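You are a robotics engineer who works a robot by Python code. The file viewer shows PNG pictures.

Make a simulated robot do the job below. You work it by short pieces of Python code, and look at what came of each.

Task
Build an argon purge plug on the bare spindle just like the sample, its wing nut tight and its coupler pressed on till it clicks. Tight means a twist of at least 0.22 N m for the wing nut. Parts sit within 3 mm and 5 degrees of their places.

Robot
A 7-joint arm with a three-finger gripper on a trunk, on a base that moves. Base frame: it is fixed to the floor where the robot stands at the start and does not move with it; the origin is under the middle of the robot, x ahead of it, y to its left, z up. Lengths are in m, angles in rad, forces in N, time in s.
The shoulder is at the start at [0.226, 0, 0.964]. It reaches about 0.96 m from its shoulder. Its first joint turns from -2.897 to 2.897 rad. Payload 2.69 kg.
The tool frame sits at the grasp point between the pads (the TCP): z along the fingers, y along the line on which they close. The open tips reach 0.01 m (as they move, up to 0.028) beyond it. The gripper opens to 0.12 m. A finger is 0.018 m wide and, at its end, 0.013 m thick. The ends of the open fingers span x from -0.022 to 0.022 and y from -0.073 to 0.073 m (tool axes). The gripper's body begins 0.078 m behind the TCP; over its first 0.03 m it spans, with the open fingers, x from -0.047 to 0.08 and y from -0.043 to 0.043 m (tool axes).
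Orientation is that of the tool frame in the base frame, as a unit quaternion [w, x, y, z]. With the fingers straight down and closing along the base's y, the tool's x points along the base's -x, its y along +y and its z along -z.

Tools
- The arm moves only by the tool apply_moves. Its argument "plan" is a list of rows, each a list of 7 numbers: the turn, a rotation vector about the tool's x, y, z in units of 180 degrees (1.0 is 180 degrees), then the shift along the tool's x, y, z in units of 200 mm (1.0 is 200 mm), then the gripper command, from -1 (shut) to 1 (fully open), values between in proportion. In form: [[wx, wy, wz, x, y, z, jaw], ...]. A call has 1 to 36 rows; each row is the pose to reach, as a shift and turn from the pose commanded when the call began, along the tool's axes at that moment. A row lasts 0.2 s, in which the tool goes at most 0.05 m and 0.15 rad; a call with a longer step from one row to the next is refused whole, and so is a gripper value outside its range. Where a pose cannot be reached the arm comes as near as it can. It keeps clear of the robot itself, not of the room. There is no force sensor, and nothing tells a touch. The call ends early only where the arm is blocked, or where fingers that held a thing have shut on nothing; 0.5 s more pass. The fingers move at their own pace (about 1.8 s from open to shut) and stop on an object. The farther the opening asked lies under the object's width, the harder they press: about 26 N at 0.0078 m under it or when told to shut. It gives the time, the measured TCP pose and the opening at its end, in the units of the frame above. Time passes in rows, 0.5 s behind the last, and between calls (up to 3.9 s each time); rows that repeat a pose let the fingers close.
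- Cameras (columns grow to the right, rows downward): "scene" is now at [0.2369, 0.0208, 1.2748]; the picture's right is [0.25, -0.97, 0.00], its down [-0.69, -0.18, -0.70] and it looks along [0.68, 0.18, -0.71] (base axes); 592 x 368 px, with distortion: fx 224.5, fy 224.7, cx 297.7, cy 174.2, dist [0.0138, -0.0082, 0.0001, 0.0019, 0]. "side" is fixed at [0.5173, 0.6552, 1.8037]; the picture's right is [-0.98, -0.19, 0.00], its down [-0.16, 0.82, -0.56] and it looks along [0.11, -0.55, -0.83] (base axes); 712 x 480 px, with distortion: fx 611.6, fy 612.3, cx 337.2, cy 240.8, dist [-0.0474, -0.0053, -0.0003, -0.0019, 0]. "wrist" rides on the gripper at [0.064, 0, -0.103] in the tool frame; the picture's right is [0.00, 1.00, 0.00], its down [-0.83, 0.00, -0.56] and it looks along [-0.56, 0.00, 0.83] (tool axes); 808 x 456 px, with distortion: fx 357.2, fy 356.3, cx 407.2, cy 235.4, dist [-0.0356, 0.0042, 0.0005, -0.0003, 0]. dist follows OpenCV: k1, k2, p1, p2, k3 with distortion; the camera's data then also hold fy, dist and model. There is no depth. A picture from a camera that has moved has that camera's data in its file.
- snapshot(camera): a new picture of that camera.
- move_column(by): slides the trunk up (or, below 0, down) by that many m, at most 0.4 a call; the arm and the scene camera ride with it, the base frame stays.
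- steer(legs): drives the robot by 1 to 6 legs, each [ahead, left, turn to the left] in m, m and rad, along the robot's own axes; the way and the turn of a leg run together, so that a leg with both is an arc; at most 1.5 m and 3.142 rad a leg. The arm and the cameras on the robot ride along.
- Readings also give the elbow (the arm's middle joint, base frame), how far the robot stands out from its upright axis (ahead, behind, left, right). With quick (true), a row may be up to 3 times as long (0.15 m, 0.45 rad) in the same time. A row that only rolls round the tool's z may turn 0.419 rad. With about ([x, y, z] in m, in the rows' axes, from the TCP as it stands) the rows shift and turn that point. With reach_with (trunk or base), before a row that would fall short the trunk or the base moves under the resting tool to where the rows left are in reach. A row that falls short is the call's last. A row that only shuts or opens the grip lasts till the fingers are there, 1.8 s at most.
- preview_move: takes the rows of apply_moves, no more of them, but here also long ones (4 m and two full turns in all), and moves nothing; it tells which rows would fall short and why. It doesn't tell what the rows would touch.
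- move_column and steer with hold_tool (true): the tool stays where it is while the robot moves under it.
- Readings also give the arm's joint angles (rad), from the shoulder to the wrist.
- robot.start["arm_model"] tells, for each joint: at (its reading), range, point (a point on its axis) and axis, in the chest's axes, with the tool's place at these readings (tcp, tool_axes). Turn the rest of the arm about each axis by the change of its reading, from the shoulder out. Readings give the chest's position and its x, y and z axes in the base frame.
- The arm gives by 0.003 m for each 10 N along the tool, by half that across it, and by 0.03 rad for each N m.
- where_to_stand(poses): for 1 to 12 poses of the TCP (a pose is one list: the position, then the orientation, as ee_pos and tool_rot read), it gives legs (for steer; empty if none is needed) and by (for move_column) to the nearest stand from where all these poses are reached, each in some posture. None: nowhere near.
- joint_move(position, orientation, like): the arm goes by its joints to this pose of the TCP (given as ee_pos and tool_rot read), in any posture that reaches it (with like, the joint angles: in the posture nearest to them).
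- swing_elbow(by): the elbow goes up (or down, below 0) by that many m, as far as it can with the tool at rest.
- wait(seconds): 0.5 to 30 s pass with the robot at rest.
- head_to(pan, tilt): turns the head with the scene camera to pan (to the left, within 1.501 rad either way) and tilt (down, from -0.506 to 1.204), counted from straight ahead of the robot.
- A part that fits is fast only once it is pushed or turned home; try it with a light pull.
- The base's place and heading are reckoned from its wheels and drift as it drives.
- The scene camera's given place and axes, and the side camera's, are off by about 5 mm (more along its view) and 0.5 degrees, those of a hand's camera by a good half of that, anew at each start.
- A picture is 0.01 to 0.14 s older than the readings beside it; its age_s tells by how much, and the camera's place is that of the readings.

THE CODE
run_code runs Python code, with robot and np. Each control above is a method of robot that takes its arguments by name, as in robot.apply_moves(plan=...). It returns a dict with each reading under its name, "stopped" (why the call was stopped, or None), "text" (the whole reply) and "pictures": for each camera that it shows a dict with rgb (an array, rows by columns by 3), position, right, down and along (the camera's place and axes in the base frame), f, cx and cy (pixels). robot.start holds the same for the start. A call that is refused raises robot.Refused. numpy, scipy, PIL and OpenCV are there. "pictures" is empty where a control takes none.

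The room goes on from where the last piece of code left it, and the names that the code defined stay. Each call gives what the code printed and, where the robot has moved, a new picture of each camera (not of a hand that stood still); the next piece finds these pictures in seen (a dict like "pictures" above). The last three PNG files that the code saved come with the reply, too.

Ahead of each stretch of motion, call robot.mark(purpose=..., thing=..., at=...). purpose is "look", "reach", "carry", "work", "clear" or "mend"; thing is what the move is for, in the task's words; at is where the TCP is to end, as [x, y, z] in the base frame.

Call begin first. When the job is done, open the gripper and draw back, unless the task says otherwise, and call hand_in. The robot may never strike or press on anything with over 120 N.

Request:
begin()

```text
The code runs in /workdir/runs/start0.
clock: 0.0
ee_pos: [0.4767, -0.1922, 0.9994]
tool_rot: [0.0, 0.0, 1.0, 0.001]
grip_width: 0.1201
joint angles: [1.733, 1.791, -0.874, 2.11, 2.168, -2.011, 0.593]
elbow: [0.1978, -0.3473, 1.0616]
trunk travel left (down, up): [-0.541, 0.072]
robot x, y, heading: [0.0013, 0.0007, 0.003]
stands out: [0.527, 0.306, 0.306, 0.42]
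chest position: [0.1261, 0.0003, 0.9646]
chest axes: [[1.0, 0.0, 0.0], [0.0, 1.0, 0.0], [0.0, 0.0, 1.0]]
head pan, tilt: [0.251, 0.791]
at 0 s; pictures: scene, wrist, side
```

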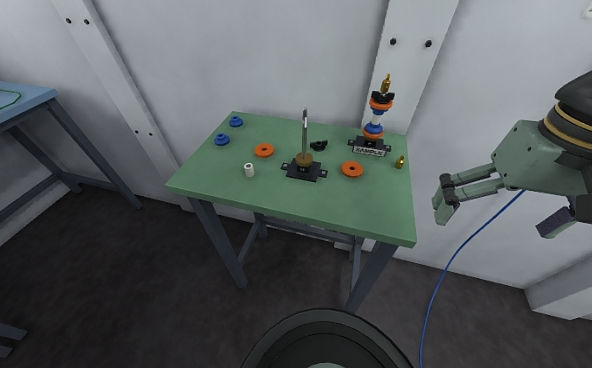

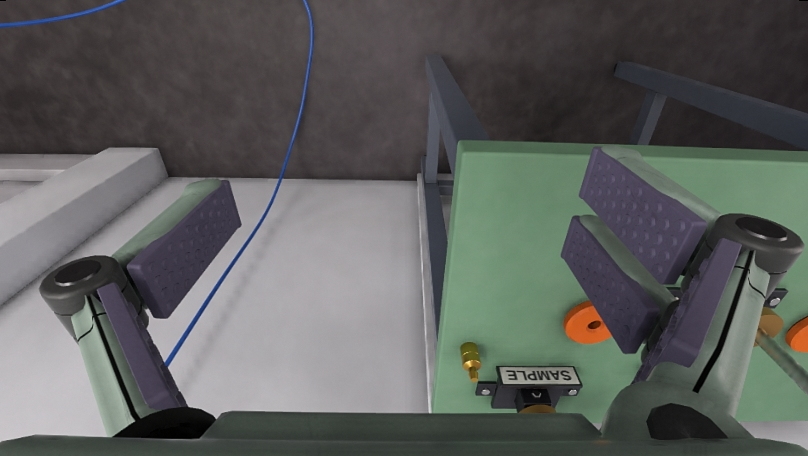

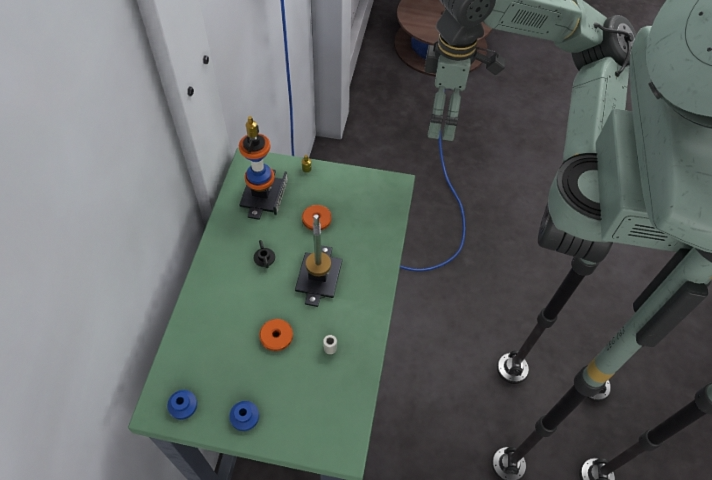

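```python
import numpy as np, cv2, json
from PIL import Image
S=robot.start
print(S.keys())
for k,v in S.items():
    if k not in('pictures',): print(k, v)
for c,p in S['pictures'].items():
    print(c,{k:(v if k!='rgb' else v.shape) for k,v in p.items()})
def crop(p,x0,y0,x1,y1,s,name):
    im=p['rgb'] if isinstance(p,dict) else p
    c=cv2.resize(np.ascontiguousarray(im[y0:y1,x0:x1]),None,fx=s,fy=s,interpolation=cv2.INTER_CUBIC)
    Image.fromarray(c).save(name)
crop(S['pictures']['scene'],200,60,420,200,6,'a.png')
crop(S['pictures']['side'],220,100,370,320,5,'b.png')
crop(S['pictures']['side'],150,290,370,450,5,'c.png')
```

```text
dict_keys(['stopped', 'text', 'clock', 'ee_pos', 'tool_rot', 'grip_width', 'joint angles', 'elbow', 'trunk travel left (down, up)', 'robot x, y, heading', 'stands out', 'chest position', 'chest axes', 'head pan, tilt', 'pictures', 'arm_model'])
stopped None
text clock: 0.0
ee_pos: [0.4767, -0.1922, 0.9994]
tool_rot: [0.0, 0.0, 1.0, 0.001]
grip_width: 0.1201
joint angles: [1.733, 1.791, -0.874, 2.11, 2.168, -2.011, 0.593]
elbow: [0.1978, -0.3473, 1.0616]
trunk travel left (down, up): [-0.541, 0.072]
robot x, y, heading: [0.0013, 0.0007, 0.003]
stands out: [0.527, 0.306, 0.306, 0.42]
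chest position: [0.1261, 0.0003, 0.9646]
chest axes: [[1.0, 0.0, 0.0], [0.0, 1.0, 0.0], [0.0, 0.0, 1.0]]
head pan, tilt: [0.251, 0.791]
clock 0.0
ee_pos [0.4767, -0.1922, 0.9994]
tool_rot [0.0, 0.0, 1.0, 0.001]
grip_width 0.1201
joint angles [1.733, 1.791, -0.874, 2.11, 2.168, -2.011, 0.593]
elbow [0.1978, -0.3473, 1.0616]
trunk travel left (down, up) [-0.541, 0.072]
robot x, y, heading [0.0013, 0.0007, 0.003]
stands out [0.527, 0.306, 0.306, 0.42]
chest position [0.1261, 0.0003, 0.9646]
chest axes [[1.0, 0.0, 0.0], [0.0, 1.0, 0.0], [0.0, 0.0, 1.0]]
head pan, tilt [0.251, 0.791]
arm_model {'at': [1.73329, 1.79106, -0.87389, 2.10975, 2.16787, -2.00992, 0.59376], 'range': [[-2.86234, 2.86234], [-1.15192, 2.16421], [-2.56563, 2.56563], [0.03491, 2.56563], [-2.86234, 2.86234], [-2.00713, 2.00713], [-3.00197, 3.00197]], 'point': [[0.1, 0.0, 0.1], [0.1, 0.0, 0.0], [0.083, -0.104, 0.0236], [0.0707, -0.3462, 0.1007], [0.1664, -0.3167, 0.1677], [0.35, -0.1927, 0.2718], [0.35, -0.1927, 0.2018]], 'axis': [[0.0, 0.0, -1.0], [-0.9868, 0.1617, 0.0], [-0.1578, -0.963, 0.2184], [-0.6063, 0.2691, 0.7483], [0.7499, 0.5066, 0.4254], [0.5597, -0.8287, 0.0001], [0.0003, 0.0, -1.0]], 'slides': [False, False, False, False, False, False, False], 'tcp': [0.3501, -0.1927, 0.0364], 'tool_axes': [[-1.0, -0.0002, -0.0003], [-0.0002, 1.0, 0.0], [0.0003, 0.0, -1.0]]}
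scene {'position': array([0.2369, 0.0208, 1.2748]), 'right': array([ 0.2493, -0.9684,  0.    ]), 'down': array([-0.6888, -0.1773, -0.7029]), 'along': array([ 0.6808,  0.1752, -0.7112]), 'f': 224.5, 'cx': 297.7, 'cy': 174.2, 'fy': 224.7, 'dist': array([ 0.0138, -0.0082,  0.0001,  0.0019,  0.    ]), 'model': 'radial', 'age_s': 0.107, 'rgb': (368, 592, 3)}
wrist {'position': array([ 0.4119, -0.1928,  1.104 ]), 'right': array([-3.5e-03,  1.0e+00,  7.0e-04]), 'down': array([0.8315, 0.0025, 0.5555]), 'along': array([ 0.5555,  0.0026, -0.8315]), 'f': 357.2, 'cx': 407.2, 'cy': 235.4, 'fy': 356.3, 'dist': array([-0.0356,  0.0042,  0.0005, -0.0003,  0.    ]), 'model': 'radial', 'age_s': 0.107, 'rgb': (456, 808, 3)}
side {'position': array([0.5173, 0.6552, 1.8037]), 'right': array([-0.9818, -0.1898,  0.    ]), 'down': array([-0.1578,  0.8163, -0.5557]), 'along': array([ 0.1055, -0.5456, -0.8314]), 'f': 611.6, 'cx': 337.2, 'cy': 240.8, 'fy': 612.3, 'dist': array([-0.0474, -0.0053, -0.0003, -0.0019,  0.    ]), 'model': 'radial', 'age_s': 0.125, 'rgb': (480, 712, 3)}
at 0 s; pictures: a.png, b.png, c.png
```

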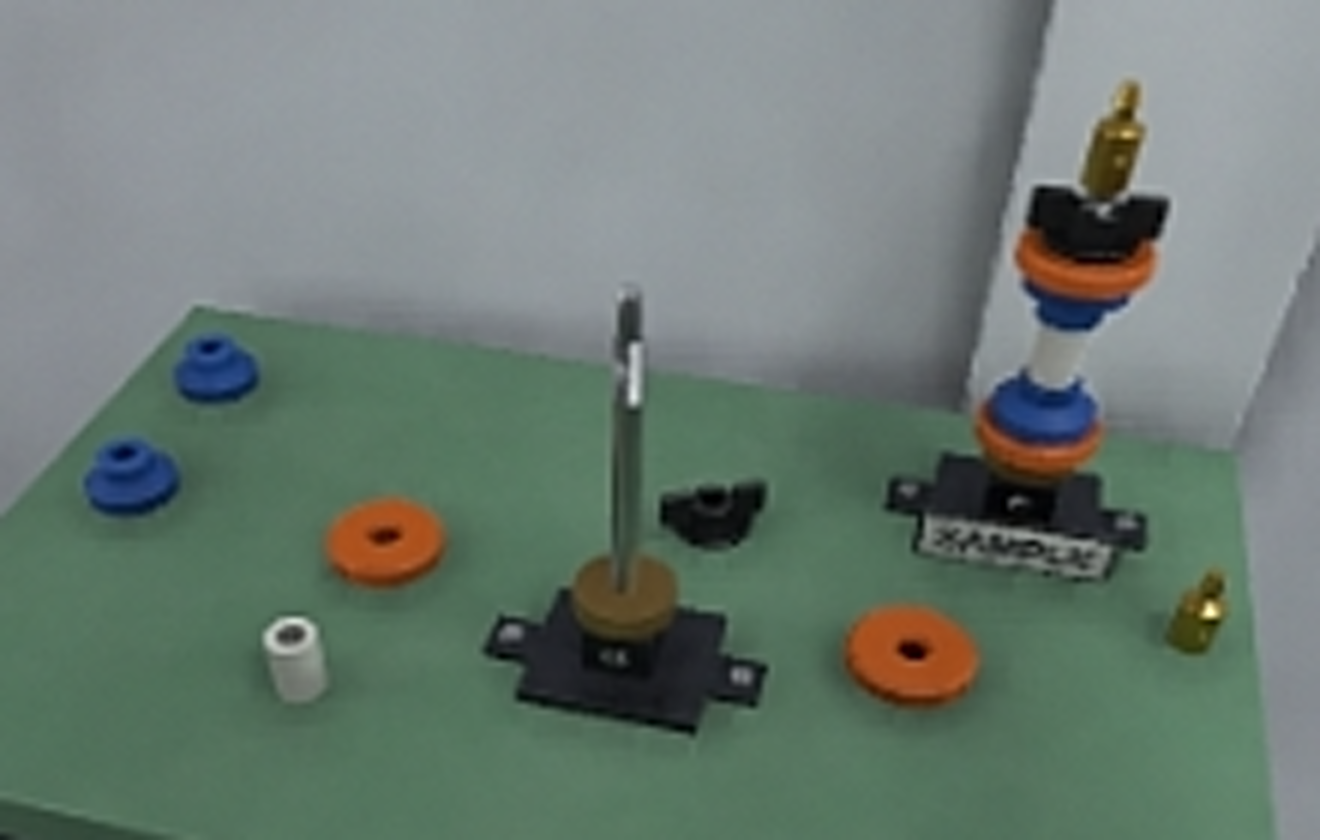

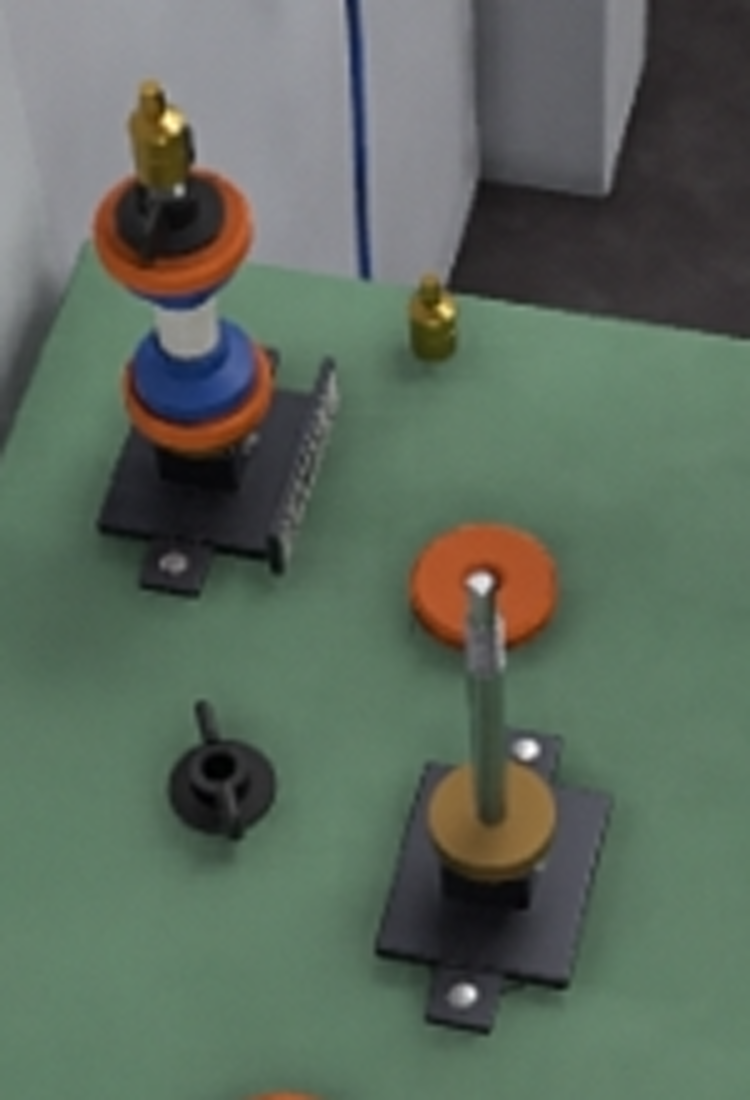

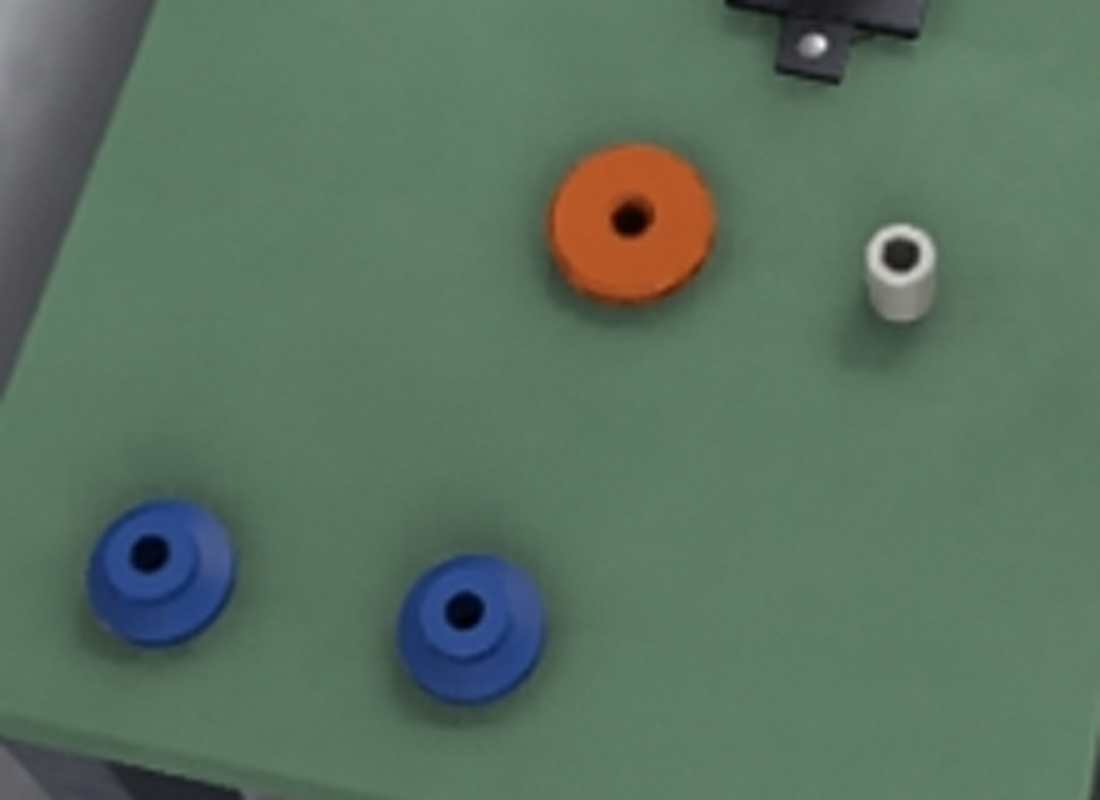

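```python
from scipy.spatial.transform import Rotation as Rot
from scipy.optimize import least_squares
def camR(p): 
    R=np.array([p['right'],p['down'],p['along']],float)
    u,s,vt=np.linalg.svd(R); return u@vt
def K(p): return np.array([[p['f'],0,p['cx']],[0,p['fy'],p['cy']],[0,0,1.]])
def ray(p,uv):
    n=cv2.undistortPoints(np.array([[uv]],float),K(p),np.array(p['dist'],float))[0,0]
    d=camR(p).T@np.array([n[0],n[1],1.]); return np.array(p['position'],float),d/np.linalg.norm(d)
def proj(p,X):
    X=np.atleast_2d(X).astype(float)
    Xc=(X-p['position'])@camR(p).T
    x=Xc[:,0]/Xc[:,2]; y=Xc[:,1]/Xc[:,2]
    k1,k2,p1,p2,k3=p['dist']; r2=x*x+y*y; d=1+k1*r2+k2*r2**2+k3*r2**3
    xd=x*d+2*p1*x*y+p2*(r2+2*x*x); yd=y*d+p1*(r2+2*y*y)+2*p2*x*y
    return np.stack([p['f']*xd+p['cx'],p['fy']*yd+p['cy']],1)
def tri(*obs):
    A=np.zeros((3,3));b=np.zeros(3)
    rs=[ray(p,uv) for p,uv in obs]
    for o,d in rs:
        M=np.eye(3)-np.outer(d,d);A+=M;b+=M@o
    X=np.linalg.solve(A,b)
    return X,[round(float(np.linalg.norm(np.cross(X-o,d))),4) for o,d in rs]
def onz(p,uv,z):
    o,d=ray(p,uv); return o+d*(z-o[2])/d[2]
np.set_printoptions(precision=4,suppress=True,linewidth=150)
P0=S['pictures']; sc=P0['scene']; sd=P0['side']; wr=P0['wrist']
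A=lambda x,y:(200+(x+.5)/6-.5,60+(y+.5)/6-.5)
B=lambda x,y:(220+(x+.5)/5-.5,100+(y+.5)/5-.5)
C=lambda x,y:(150+(x+.5)/5-.5,290+(y+.5)/5-.5)
pts={'sp_top':(A(630,290),B(481,581)),'sp_flange':(A(624,588),B(491,816)),'screwL':(A(511,633),B(462,995)),'screwR':(A(741,676),B(526,748)),
'discR':(A(912,648),B(485,577)),'discL':(A(385,535),C(632,216)),'spacer':(A(291,635),C(901,254)),'cone_far':(A(211,346),C(149,553)),'cone_near':(A(124,452),C(464,610)),
'nut':(A(712,494),B(219,765)),'coupler':(A(1215,574),B(430,281)),'s_top':(A(1130,86),B(150,88)),'s_screwL':(A(908,490),B(173,564))}
for k,(a,b) in pts.items(): print(k,*tri((sc,a),(sd,b)))
print('corner',tri((sc,(416,241)),(sd,(415,176)),(wr,(459,141))))
print('corner',tri((sc,(166,184)),(sd,(364,478))))
print('corner',tri((sc,(232.5,111)),(sd,(129,427))))
crop(wr,440,290,808,430,4,'a.png')
crop(sc,345,65,415,175,10,'b.png')
crop(sd,230,108,320,228,9,'c.png')
```

```text
sp_top [0.6557 0.1137 1.0381] [0.0002, 0.0002]
sp_flange [0.6564 0.1135 0.9001] [0.0001, 0.0001]
screwL [0.6567 0.1647 0.8622] [0.0002, 0.0002]
screwR [0.6554 0.0601 0.8622] [0.0002, 0.0002]
discR [ 0.6856 -0.0095  0.8674] [0.0001, 0.0001]
discL [0.7019 0.2416 0.8671] [0.0004, 0.0004]
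spacer [0.6086 0.2465 0.8854] [0.0, 0.0]
cone_far [0.8199 0.3868 0.8782] [0.0009, 0.0009]
cone_near [0.7184 0.3854 0.8781] [0.0006, 0.0006]
nut [0.7617 0.0949 0.8747] [0.001, 0.001]
coupler [ 0.7324 -0.1281  0.8954] [0.0011, 0.0011]
s_top [ 0.8033 -0.0476  1.0658] [0.001, 0.001]
s_screwL [0.8053 0.0026 0.8625] [0.0009, 0.0009]
corner (array([ 0.5091, -0.1542,  0.8515]), [0.0064, 0.0046, 0.0105])
corner (array([0.5205, 0.4401, 0.8531]), [0.0035, 0.0035])
corner (array([0.8921, 0.4361, 0.8538]), [0.0016, 0.0016])
at 0 s; pictures: a.png, b.png, c.png
```

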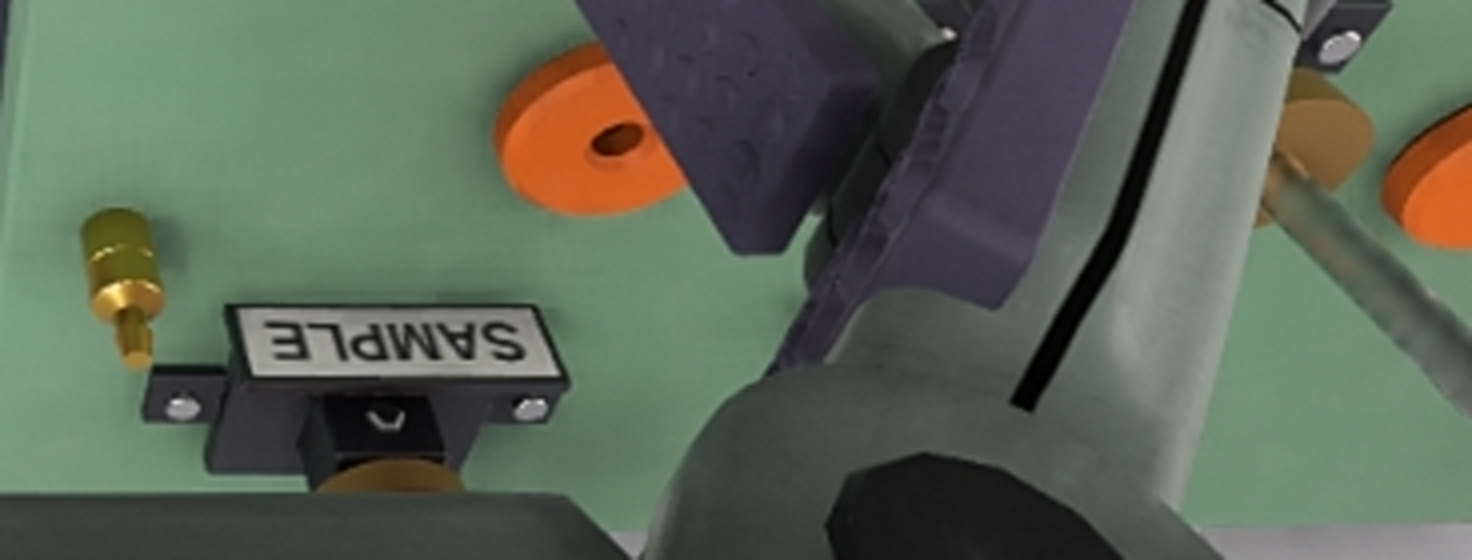

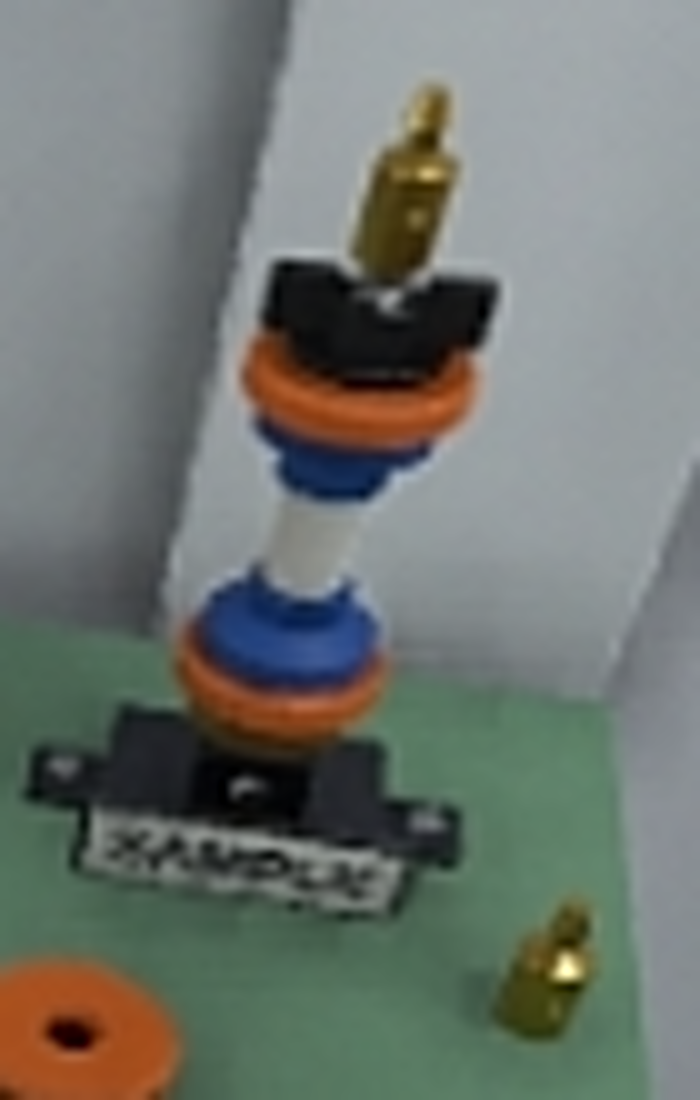

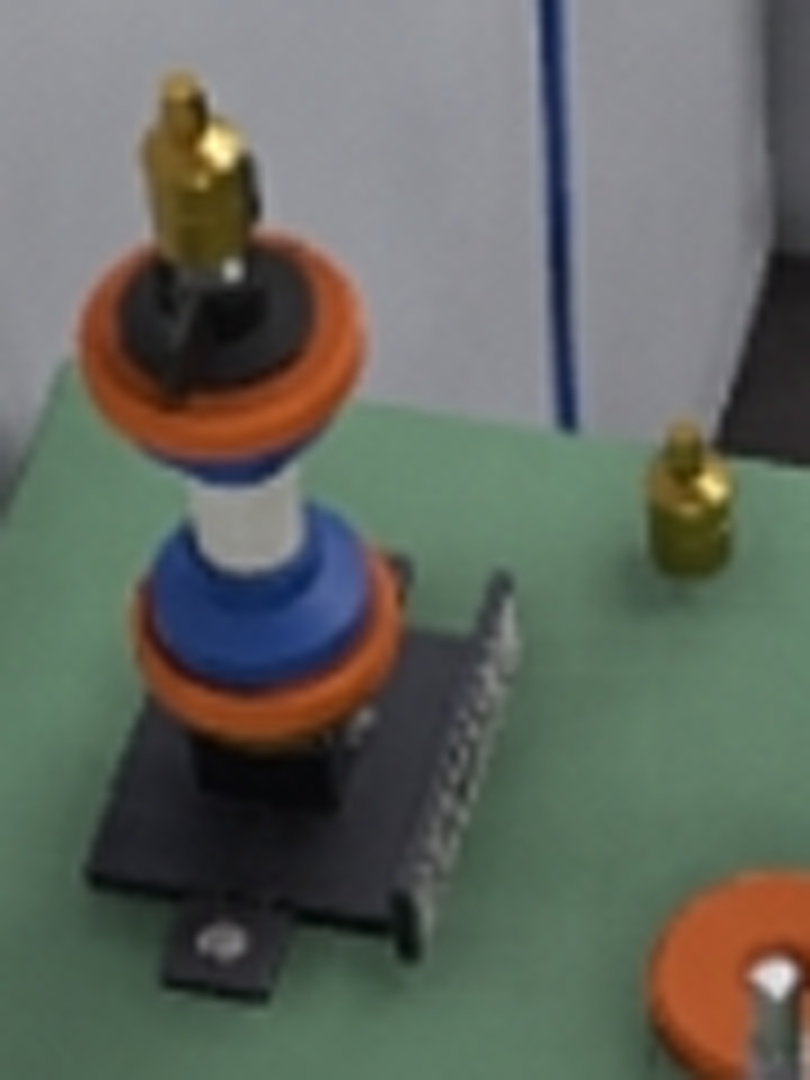

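```python
def snap(cam,n=6):
    ims=[];p=None
    for i in range(n):
        r=robot.snapshot(camera=cam); p=r['pictures'][cam]; ims.append(p['rgb'].astype(float))
    q=dict(p); q['rgb']=np.clip(np.mean(ims,0),0,255).round().astype(np.uint8); q['r']={k:v for k,v in r.items() if k!='pictures'}
    return q
sc0=snap('scene',4); sd0=snap('side',4); wr0=snap('wrist',4)
print(wr0['r'])
W=lambda x,y:(440+(x+.5)/4-.5,290+(y+.5)/4-.5)
for nm,w in {'coupler':W(138,358),'s_screwL':W(531,408),'discR':W(617,142),'screwL':W(1340,46)}.items():
    a,b=pts[nm]
    X,_=tri((sc,a),(sd,b))
    print(nm,X,proj(wr,X)[0],w,tri((sc,a),(wr,w)),tri((sd,b),(wr,w)))
crop(sc0,345,65,415,175,10,'a.png')
crop(sc0,275,100,335,185,12,'b.png')
crop(sd0,240,200,350,310,9,'c.png')
```

```text
{'stopped': None, 'text': 'taken', 'taken': ''}
coupler [ 0.7324 -0.1281  0.8954] [471.1359 387.0563] (474.125, 379.125) (array([ 0.7245, -0.1266,  0.897 ]), [0.0043, 0.0043]) (array([ 0.7305, -0.1265,  0.8911]), [0.0034, 0.0034])
s_screwL [0.8053 0.0026 0.8625] [569.7528 397.3616] (572.375, 391.625) (array([0.797 , 0.0027, 0.8648]), [0.0038, 0.0038]) (array([0.803 , 0.0047, 0.8596]), [0.0033, 0.0033])
discR [ 0.6856 -0.0095  0.8674] [591.2264 332.8608] (593.875, 325.125) (array([ 0.6785, -0.0092,  0.8689]), [0.0038, 0.0038]) (array([ 0.6828, -0.0084,  0.8645]), [0.004, 0.004])
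screwL [0.6567 0.1647 0.8622] [770.2992 306.923 ] (774.625, 301.125) (array([0.6498, 0.1631, 0.8651]), [0.0026, 0.0026]) (array([0.6538, 0.166 , 0.8615]), [0.0035, 0.0035])
at 0 s; pictures: a.png, b.png, c.png
```

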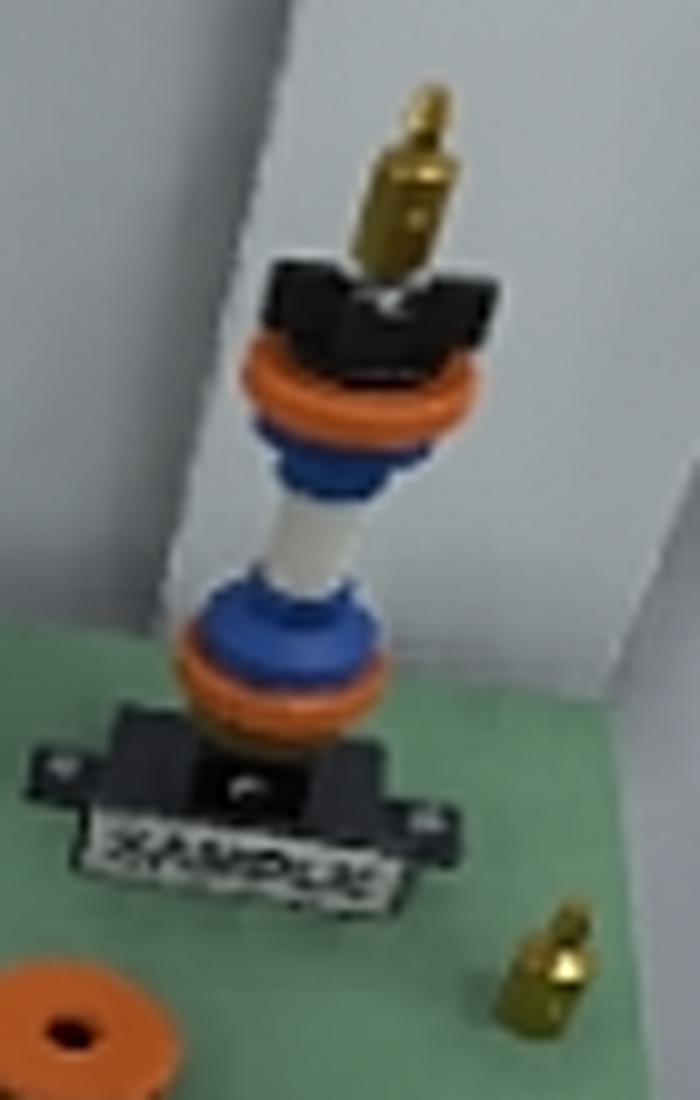

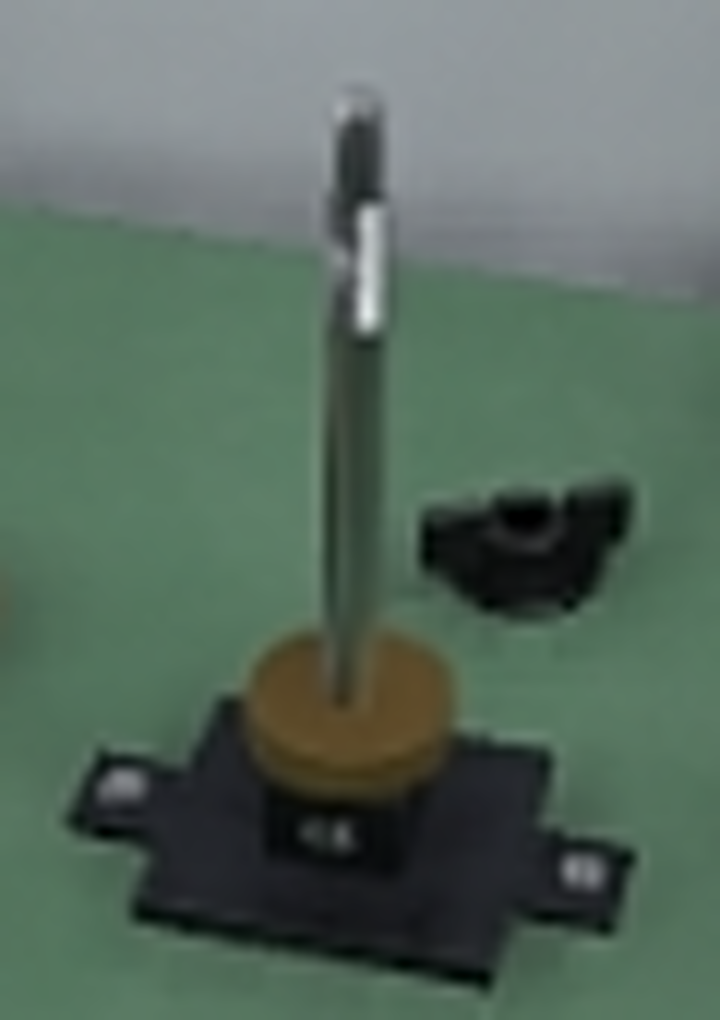

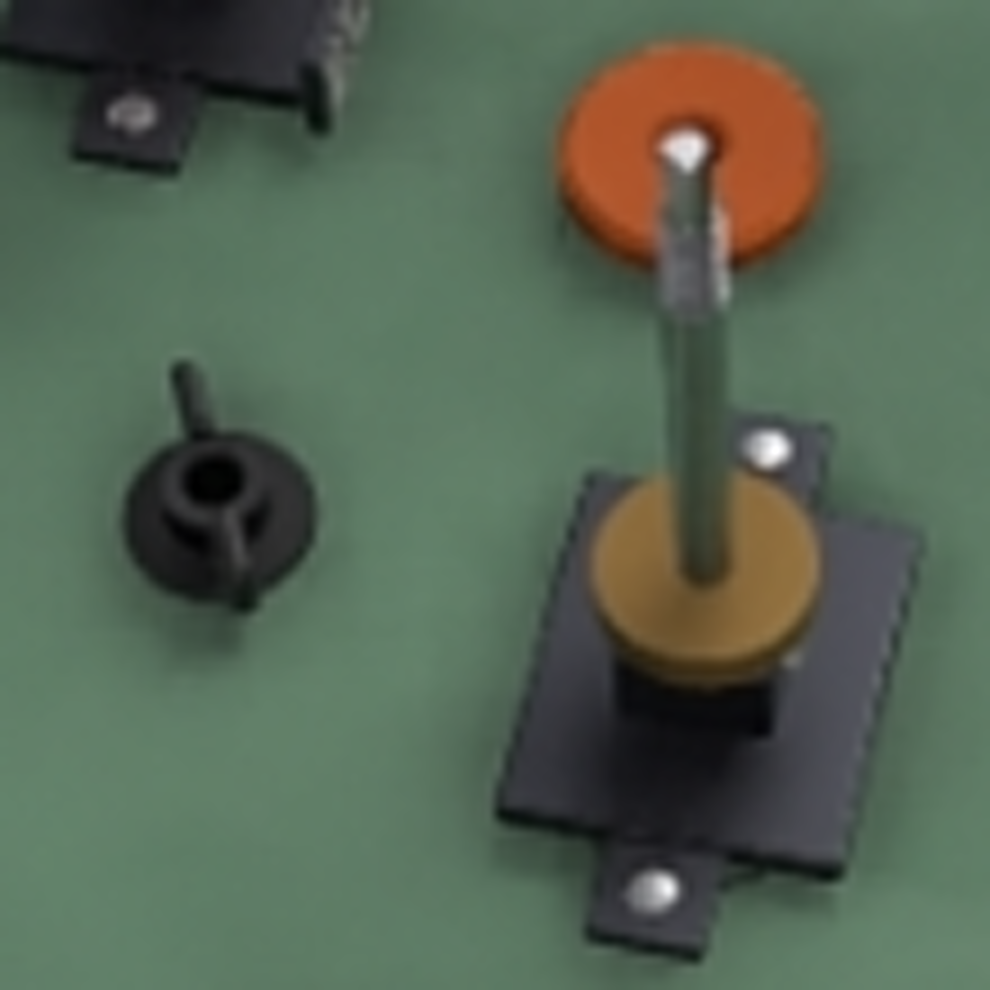

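```python
def overlay(p,models,box,s,name,col=(255,255,0)):
    x0,y0,x1,y1=box
    c=cv2.resize(np.ascontiguousarray(p['rgb'][y0:y1,x0:x1]),None,fx=s,fy=s,interpolation=cv2.INTER_CUBIC)
    for m in models:
        ctr,prof=m[0],m[1]; Rm=m[2] if len(m)>2 else np.eye(3)
        for r,h in prof:
            t=np.linspace(0,2*np.pi,48,endpoint=False)
            X=np.array(ctr)+np.stack([r*np.cos(t),r*np.sin(t),h+0*t],1)@Rm.T
            uv=(proj(p,X)-[x0,y0]+.5)*s-.5
            for u in uv: cv2.circle(c,(int(round(u[0])),int(round(u[1]))),1,col,-1)
    if name: Image.fromarray(c).save(name)
    return c
cone=[(0.021,0),(0.021,0.006),(0.0125,0.014),(0.0125,0.023),(0.0055,0.023)]
a=overlay(sd0,[((0.7184,0.3854,0.855),cone),((0.8199,0.3868,0.855),cone)],(160,380,270,440),11,None)
b=cv2.resize(sd0['rgb'][380:440,160:270],None,fx=11,fy=11,interpolation=cv2.INTER_CUBIC)
Image.fromarray(np.vstack([a,b])).save('a.png')
a=overlay(sc0,[((0.7184,0.3854,0.855),cone),((0.8199,0.3868,0.855),cone)],(208,110,250,150),16,None)
b=cv2.resize(sc0['rgb'][110:150,208:250],None,fx=16,fy=16,interpolation=cv2.INTER_CUBIC)
Image.fromarray(np.hstack([a,b])).save('b.png')
crop(sd0,400,0,530,150,7,'c.png')
AM=S['arm_model']; q_at=np.array(AM['at']); JP=np.array(AM['point']); JA=np.array(AM['axis']); JA/=np.linalg.norm(JA,axis=1)[:,None]; JR=np.array(AM['range'])
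def fk(q,chest=np.array([0.126,0,0.9646]),full=False):
    R=np.eye(3);t=np.zeros(3);ps=[];ax=[]
    for i in range(7):
        ps.append(R@JP[i]+t+chest);ax.append(R@JA[i])
        Ri=Rot.from_rotvec(JA[i]*(q[i]-q_at[i])).as_matrix()
        t=R@(JP[i]-Ri@JP[i])+t; R=R@Ri
    p=R@np.array(AM['tcp'])+t+chest; Rt=R@np.array(AM['tool_axes']).T
    return (p,Rt,np.array(ps),np.array(ax)) if full else (p,Rt)
print(fk(np.zeros(7),full=True))
print(fk(S['joint angles']))
```

```text
(array([ 0.2259, -0.0001,  0.0092]), array([[-1.    ,  0.0001, -0.0001],
       [ 0.0001,  1.    , -0.0002],
       [ 0.0001, -0.0002, -1.    ]]), array([[ 0.226 ,  0.    ,  1.0646],
       [ 0.226 ,  0.    ,  0.9646],
       [ 0.226 ,  0.    ,  0.8566],
       [ 0.2612,  0.0001,  0.6046],
       [ 0.226 , -0.    ,  0.4894],
       [ 0.2259, -0.    ,  0.2446],
       [ 0.2259, -0.    ,  0.1746]]), array([[ 0.    ,  0.    , -1.    ],
       [ 0.0001, -1.    ,  0.    ],
       [-0.0001,  0.    , -1.    ],
       [ 0.0001, -1.    ,  0.    ],
       [-0.    , -0.    , -1.    ],
       [ 0.    , -1.    ,  0.0001],
       [-0.0001, -0.0002, -1.    ]]))
(array([ 0.4759, -0.1927,  1.0009]), array([[-1.    , -0.0015, -0.0008],
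       [-0.0015,  1.    , -0.0006],
       [ 0.0008, -0.0006, -1.    ]]))
at 0 s; pictures: a.png, b.png, c.png
```

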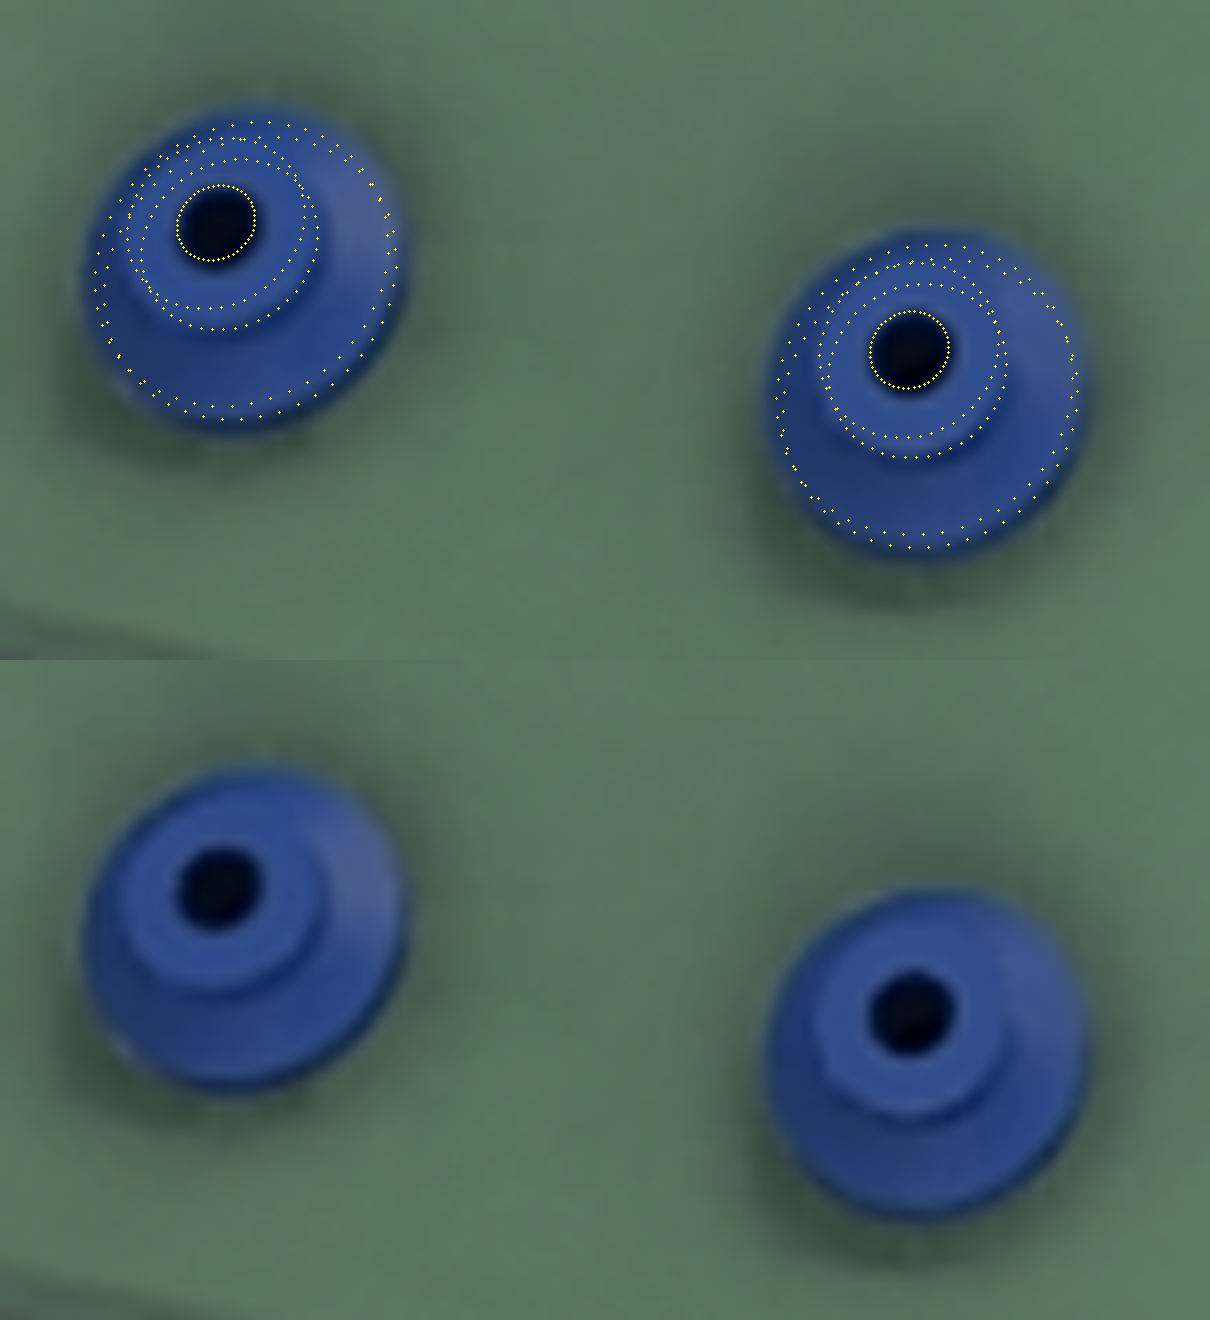

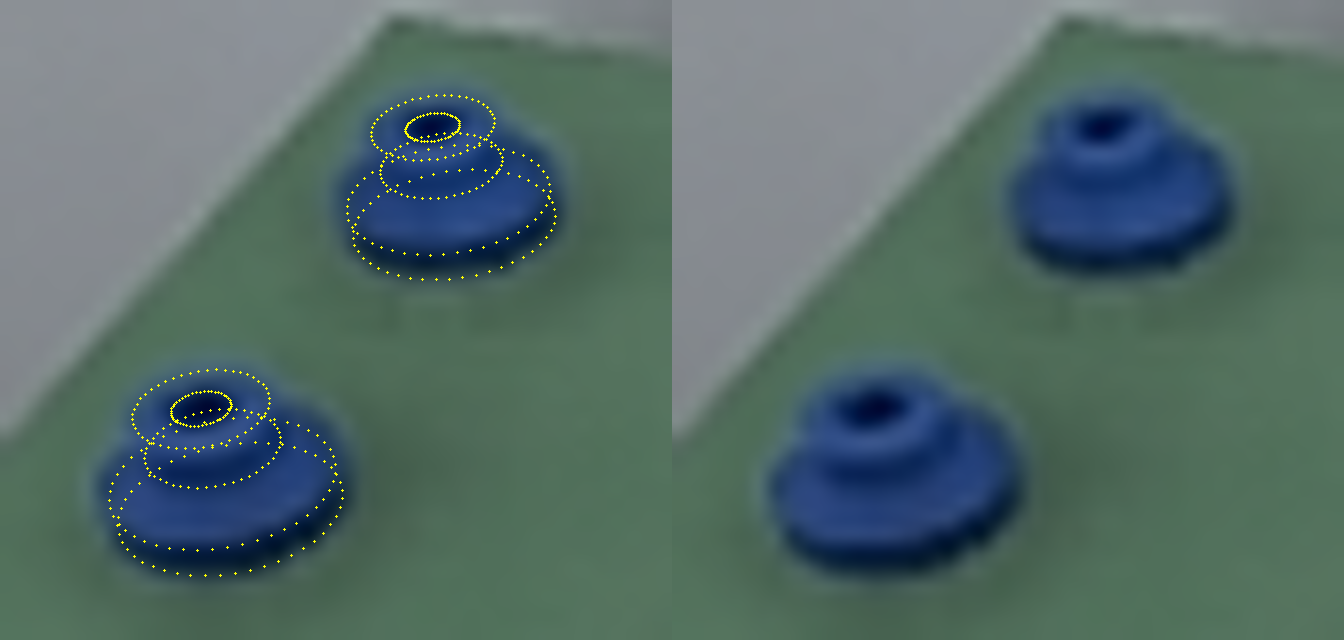

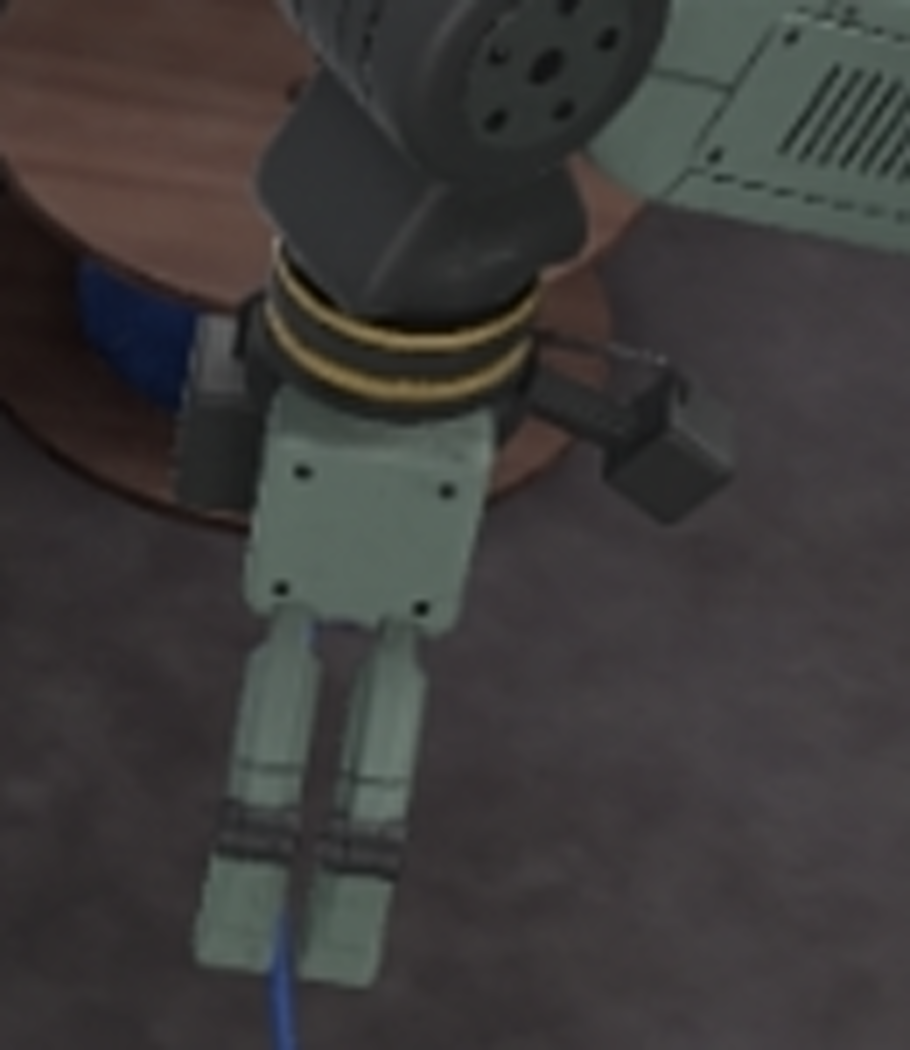

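```python
from scipy.interpolate import CubicSpline, PchipInterpolator
from scipy.spatial.transform import Slerp
R0=np.diag([-1.,1,-1])
def Rz(d): return Rot.from_euler('z',d,degrees=True).as_matrix()
def Ry(d): return Rot.from_euler('y',d,degrees=True).as_matrix()
def Rx(d): return Rot.from_euler('x',d,degrees=True).as_matrix()
def down(yaw=0): return Rz(yaw)@R0
def sideR(az,tilt,camup=True):
    z=Rz(az)@np.array([np.cos(np.radians(tilt)),0,-np.sin(np.radians(tilt))])
    x=Rz(az)@np.array([np.sin(np.radians(tilt)),0,np.cos(np.radians(tilt))])
    if not camup: x=-x
    return np.stack([x,np.cross(z,x),z],1)
def quat(R): q=Rot.from_matrix(R).as_quat(); return [q[3],q[0],q[1],q[2]]
def fromq(q): return Rot.from_quat([q[1],q[2],q[3],q[0]]).as_matrix()
CMD={'p':np.array([0.476,-0.1927,1.001]),'R':R0.copy(),'w':0.12}
LOG=[]; VIEWS={'sc0':sc0,'sd0':sd0,'w0':wr0}; wr0['cmd']=(CMD['p'].copy(),CMD['R'].copy())
def rows_of(poses):
    out=[]
    for p,R,w in poses:
        rv=Rot.from_matrix(CMD['R'].T@R).as_rotvec()/np.pi
        out.append([*map(float,rv),*map(float,CMD['R'].T@(np.array(p)-CMD['p'])/0.2),float(np.clip(w/0.06-1,-1,1))])
    return out
def path(wps,v=0.2,om=0.65,blend=0.03,acc=0.5,vend=None,start=None):
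    """wps: list of (p,R,w); polyline with rounded corners, sampled each 0.2 s"""
    st=start or (CMD['p'],CMD['R'],CMD['w'])
    W=[st]+[(np.array(p,float),R,w) for p,R,w in wps]
    P=np.array([x[0] for x in W]); Rs=Rot.from_matrix([x[1] for x in W]); ws=np.array([x[2] for x in W])
    L=np.array([max(np.linalg.norm(P[i+1]-P[i]),(Rs[i].inv()*Rs[i+1]).magnitude()*v/om,1e-4) for i in range(len(W)-1)])
    s=np.r_[0,np.cumsum(L)]; sl=Slerp(s,Rs)
    lin=lambda u:np.array([np.interp(u,s,P[:,k]) for k in range(3)])
    def pos(u):
        for i in range(1,len(W)-1):
            b=min(blend,L[i-1]*.5,L[i]*.5)
            if abs(u-s[i])<b:
                t=(u-s[i]+b)/(2*b); return (1-t)**2*lin(s[i]-b)+2*t*(1-t)*P[i]+t*t*lin(s[i]+b)
        return lin(u)
    uu=np.linspace(0,s[-1],2001); um=(uu[1:]+uu[:-1])/2
    vv=np.minimum(v,np.minimum(np.sqrt(2*acc*um),np.sqrt(2*acc*.6*(s[-1]-um))))
    tt=np.r_[0,np.cumsum(np.diff(uu)/vv)]; n=max(1,int(np.ceil(tt[-1]/0.2)))
    us=np.clip(np.interp(np.arange(1,n+1)/n*tt[-1],tt,uu),0,s[-1])
    return [(pos(u),sl(u).as_matrix(),float(np.interp(u,s,ws))) for u in us]
TC_p=np.array([0.064,0,-0.103]); 
def run(poses,name=None,**kw):
    r=robot.apply_moves(plan=rows_of(poses),**kw)
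    CMD['p'],CMD['R'],CMD['w']=np.array(poses[-1][0],float),poses[-1][1].copy(),poses[-1][2]
    e=Rot.from_matrix(fromq(r['tool_rot'])@CMD['R'].T).as_rotvec()
    print(name,'rows',len(poses),'stopped',r['stopped'],'| cmd',CMD['p'],'err',np.array(r['ee_pos'])-CMD['p'],'rot err',e,'grip',r['grip_width'])
    print('   q',r['joint angles'],'elbow',r['elbow'],'chest z',r['chest position'][2],'t',r['clock'])
    if r['stopped']: print(r['text'])
    LOG.append((name,CMD['p'].copy(),CMD['R'].copy(),{k:v for k,v in r.items() if k!='pictures'}))
    if name:
        for c,pre in (('wrist','w'),('scene','sc'),('side','sd')):
            p=snap(c,1); p['cmd']=(CMD['p'].copy(),CMD['R'].copy()); p['read']=LOG[-1][3]; VIEWS[pre+name]=p
    return r
def prev(poses):
    r=robot.preview_move(plan=rows_of(poses)); print(r['text']); return r
poses=[[0.683,-0.009,0.885,*quat(down())],[0.654,0.114,1.09,*quat(down())],[0.654,0.114,0.96,*quat(down())],[0.716,0.386,0.897,*quat(down())],[0.73,-0.127,0.885,*quat(down())],
[0.80,0.378,0.884,*quat(sideR(25,14))],[0.645,0.095,1.05,*quat(sideR(60,-14,False))],[0.645,0.095,0.985,*quat(sideR(60,-14,False))]]
print(robot.where_to_stand(poses=[list(map(float,p)) for p in poses])['text'])
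pp=path([((0.66,-0.025,0.965),down(),0.08),((0.681,-0.009,0.925),down(),0.075)])
prev(pp); print(len(pp))
```

```text
legs: [[0.075, 0.075, 0.0]]
by: 0.0
every row is in reach
11
at 0 s; pictures: scene, wrist, side
```

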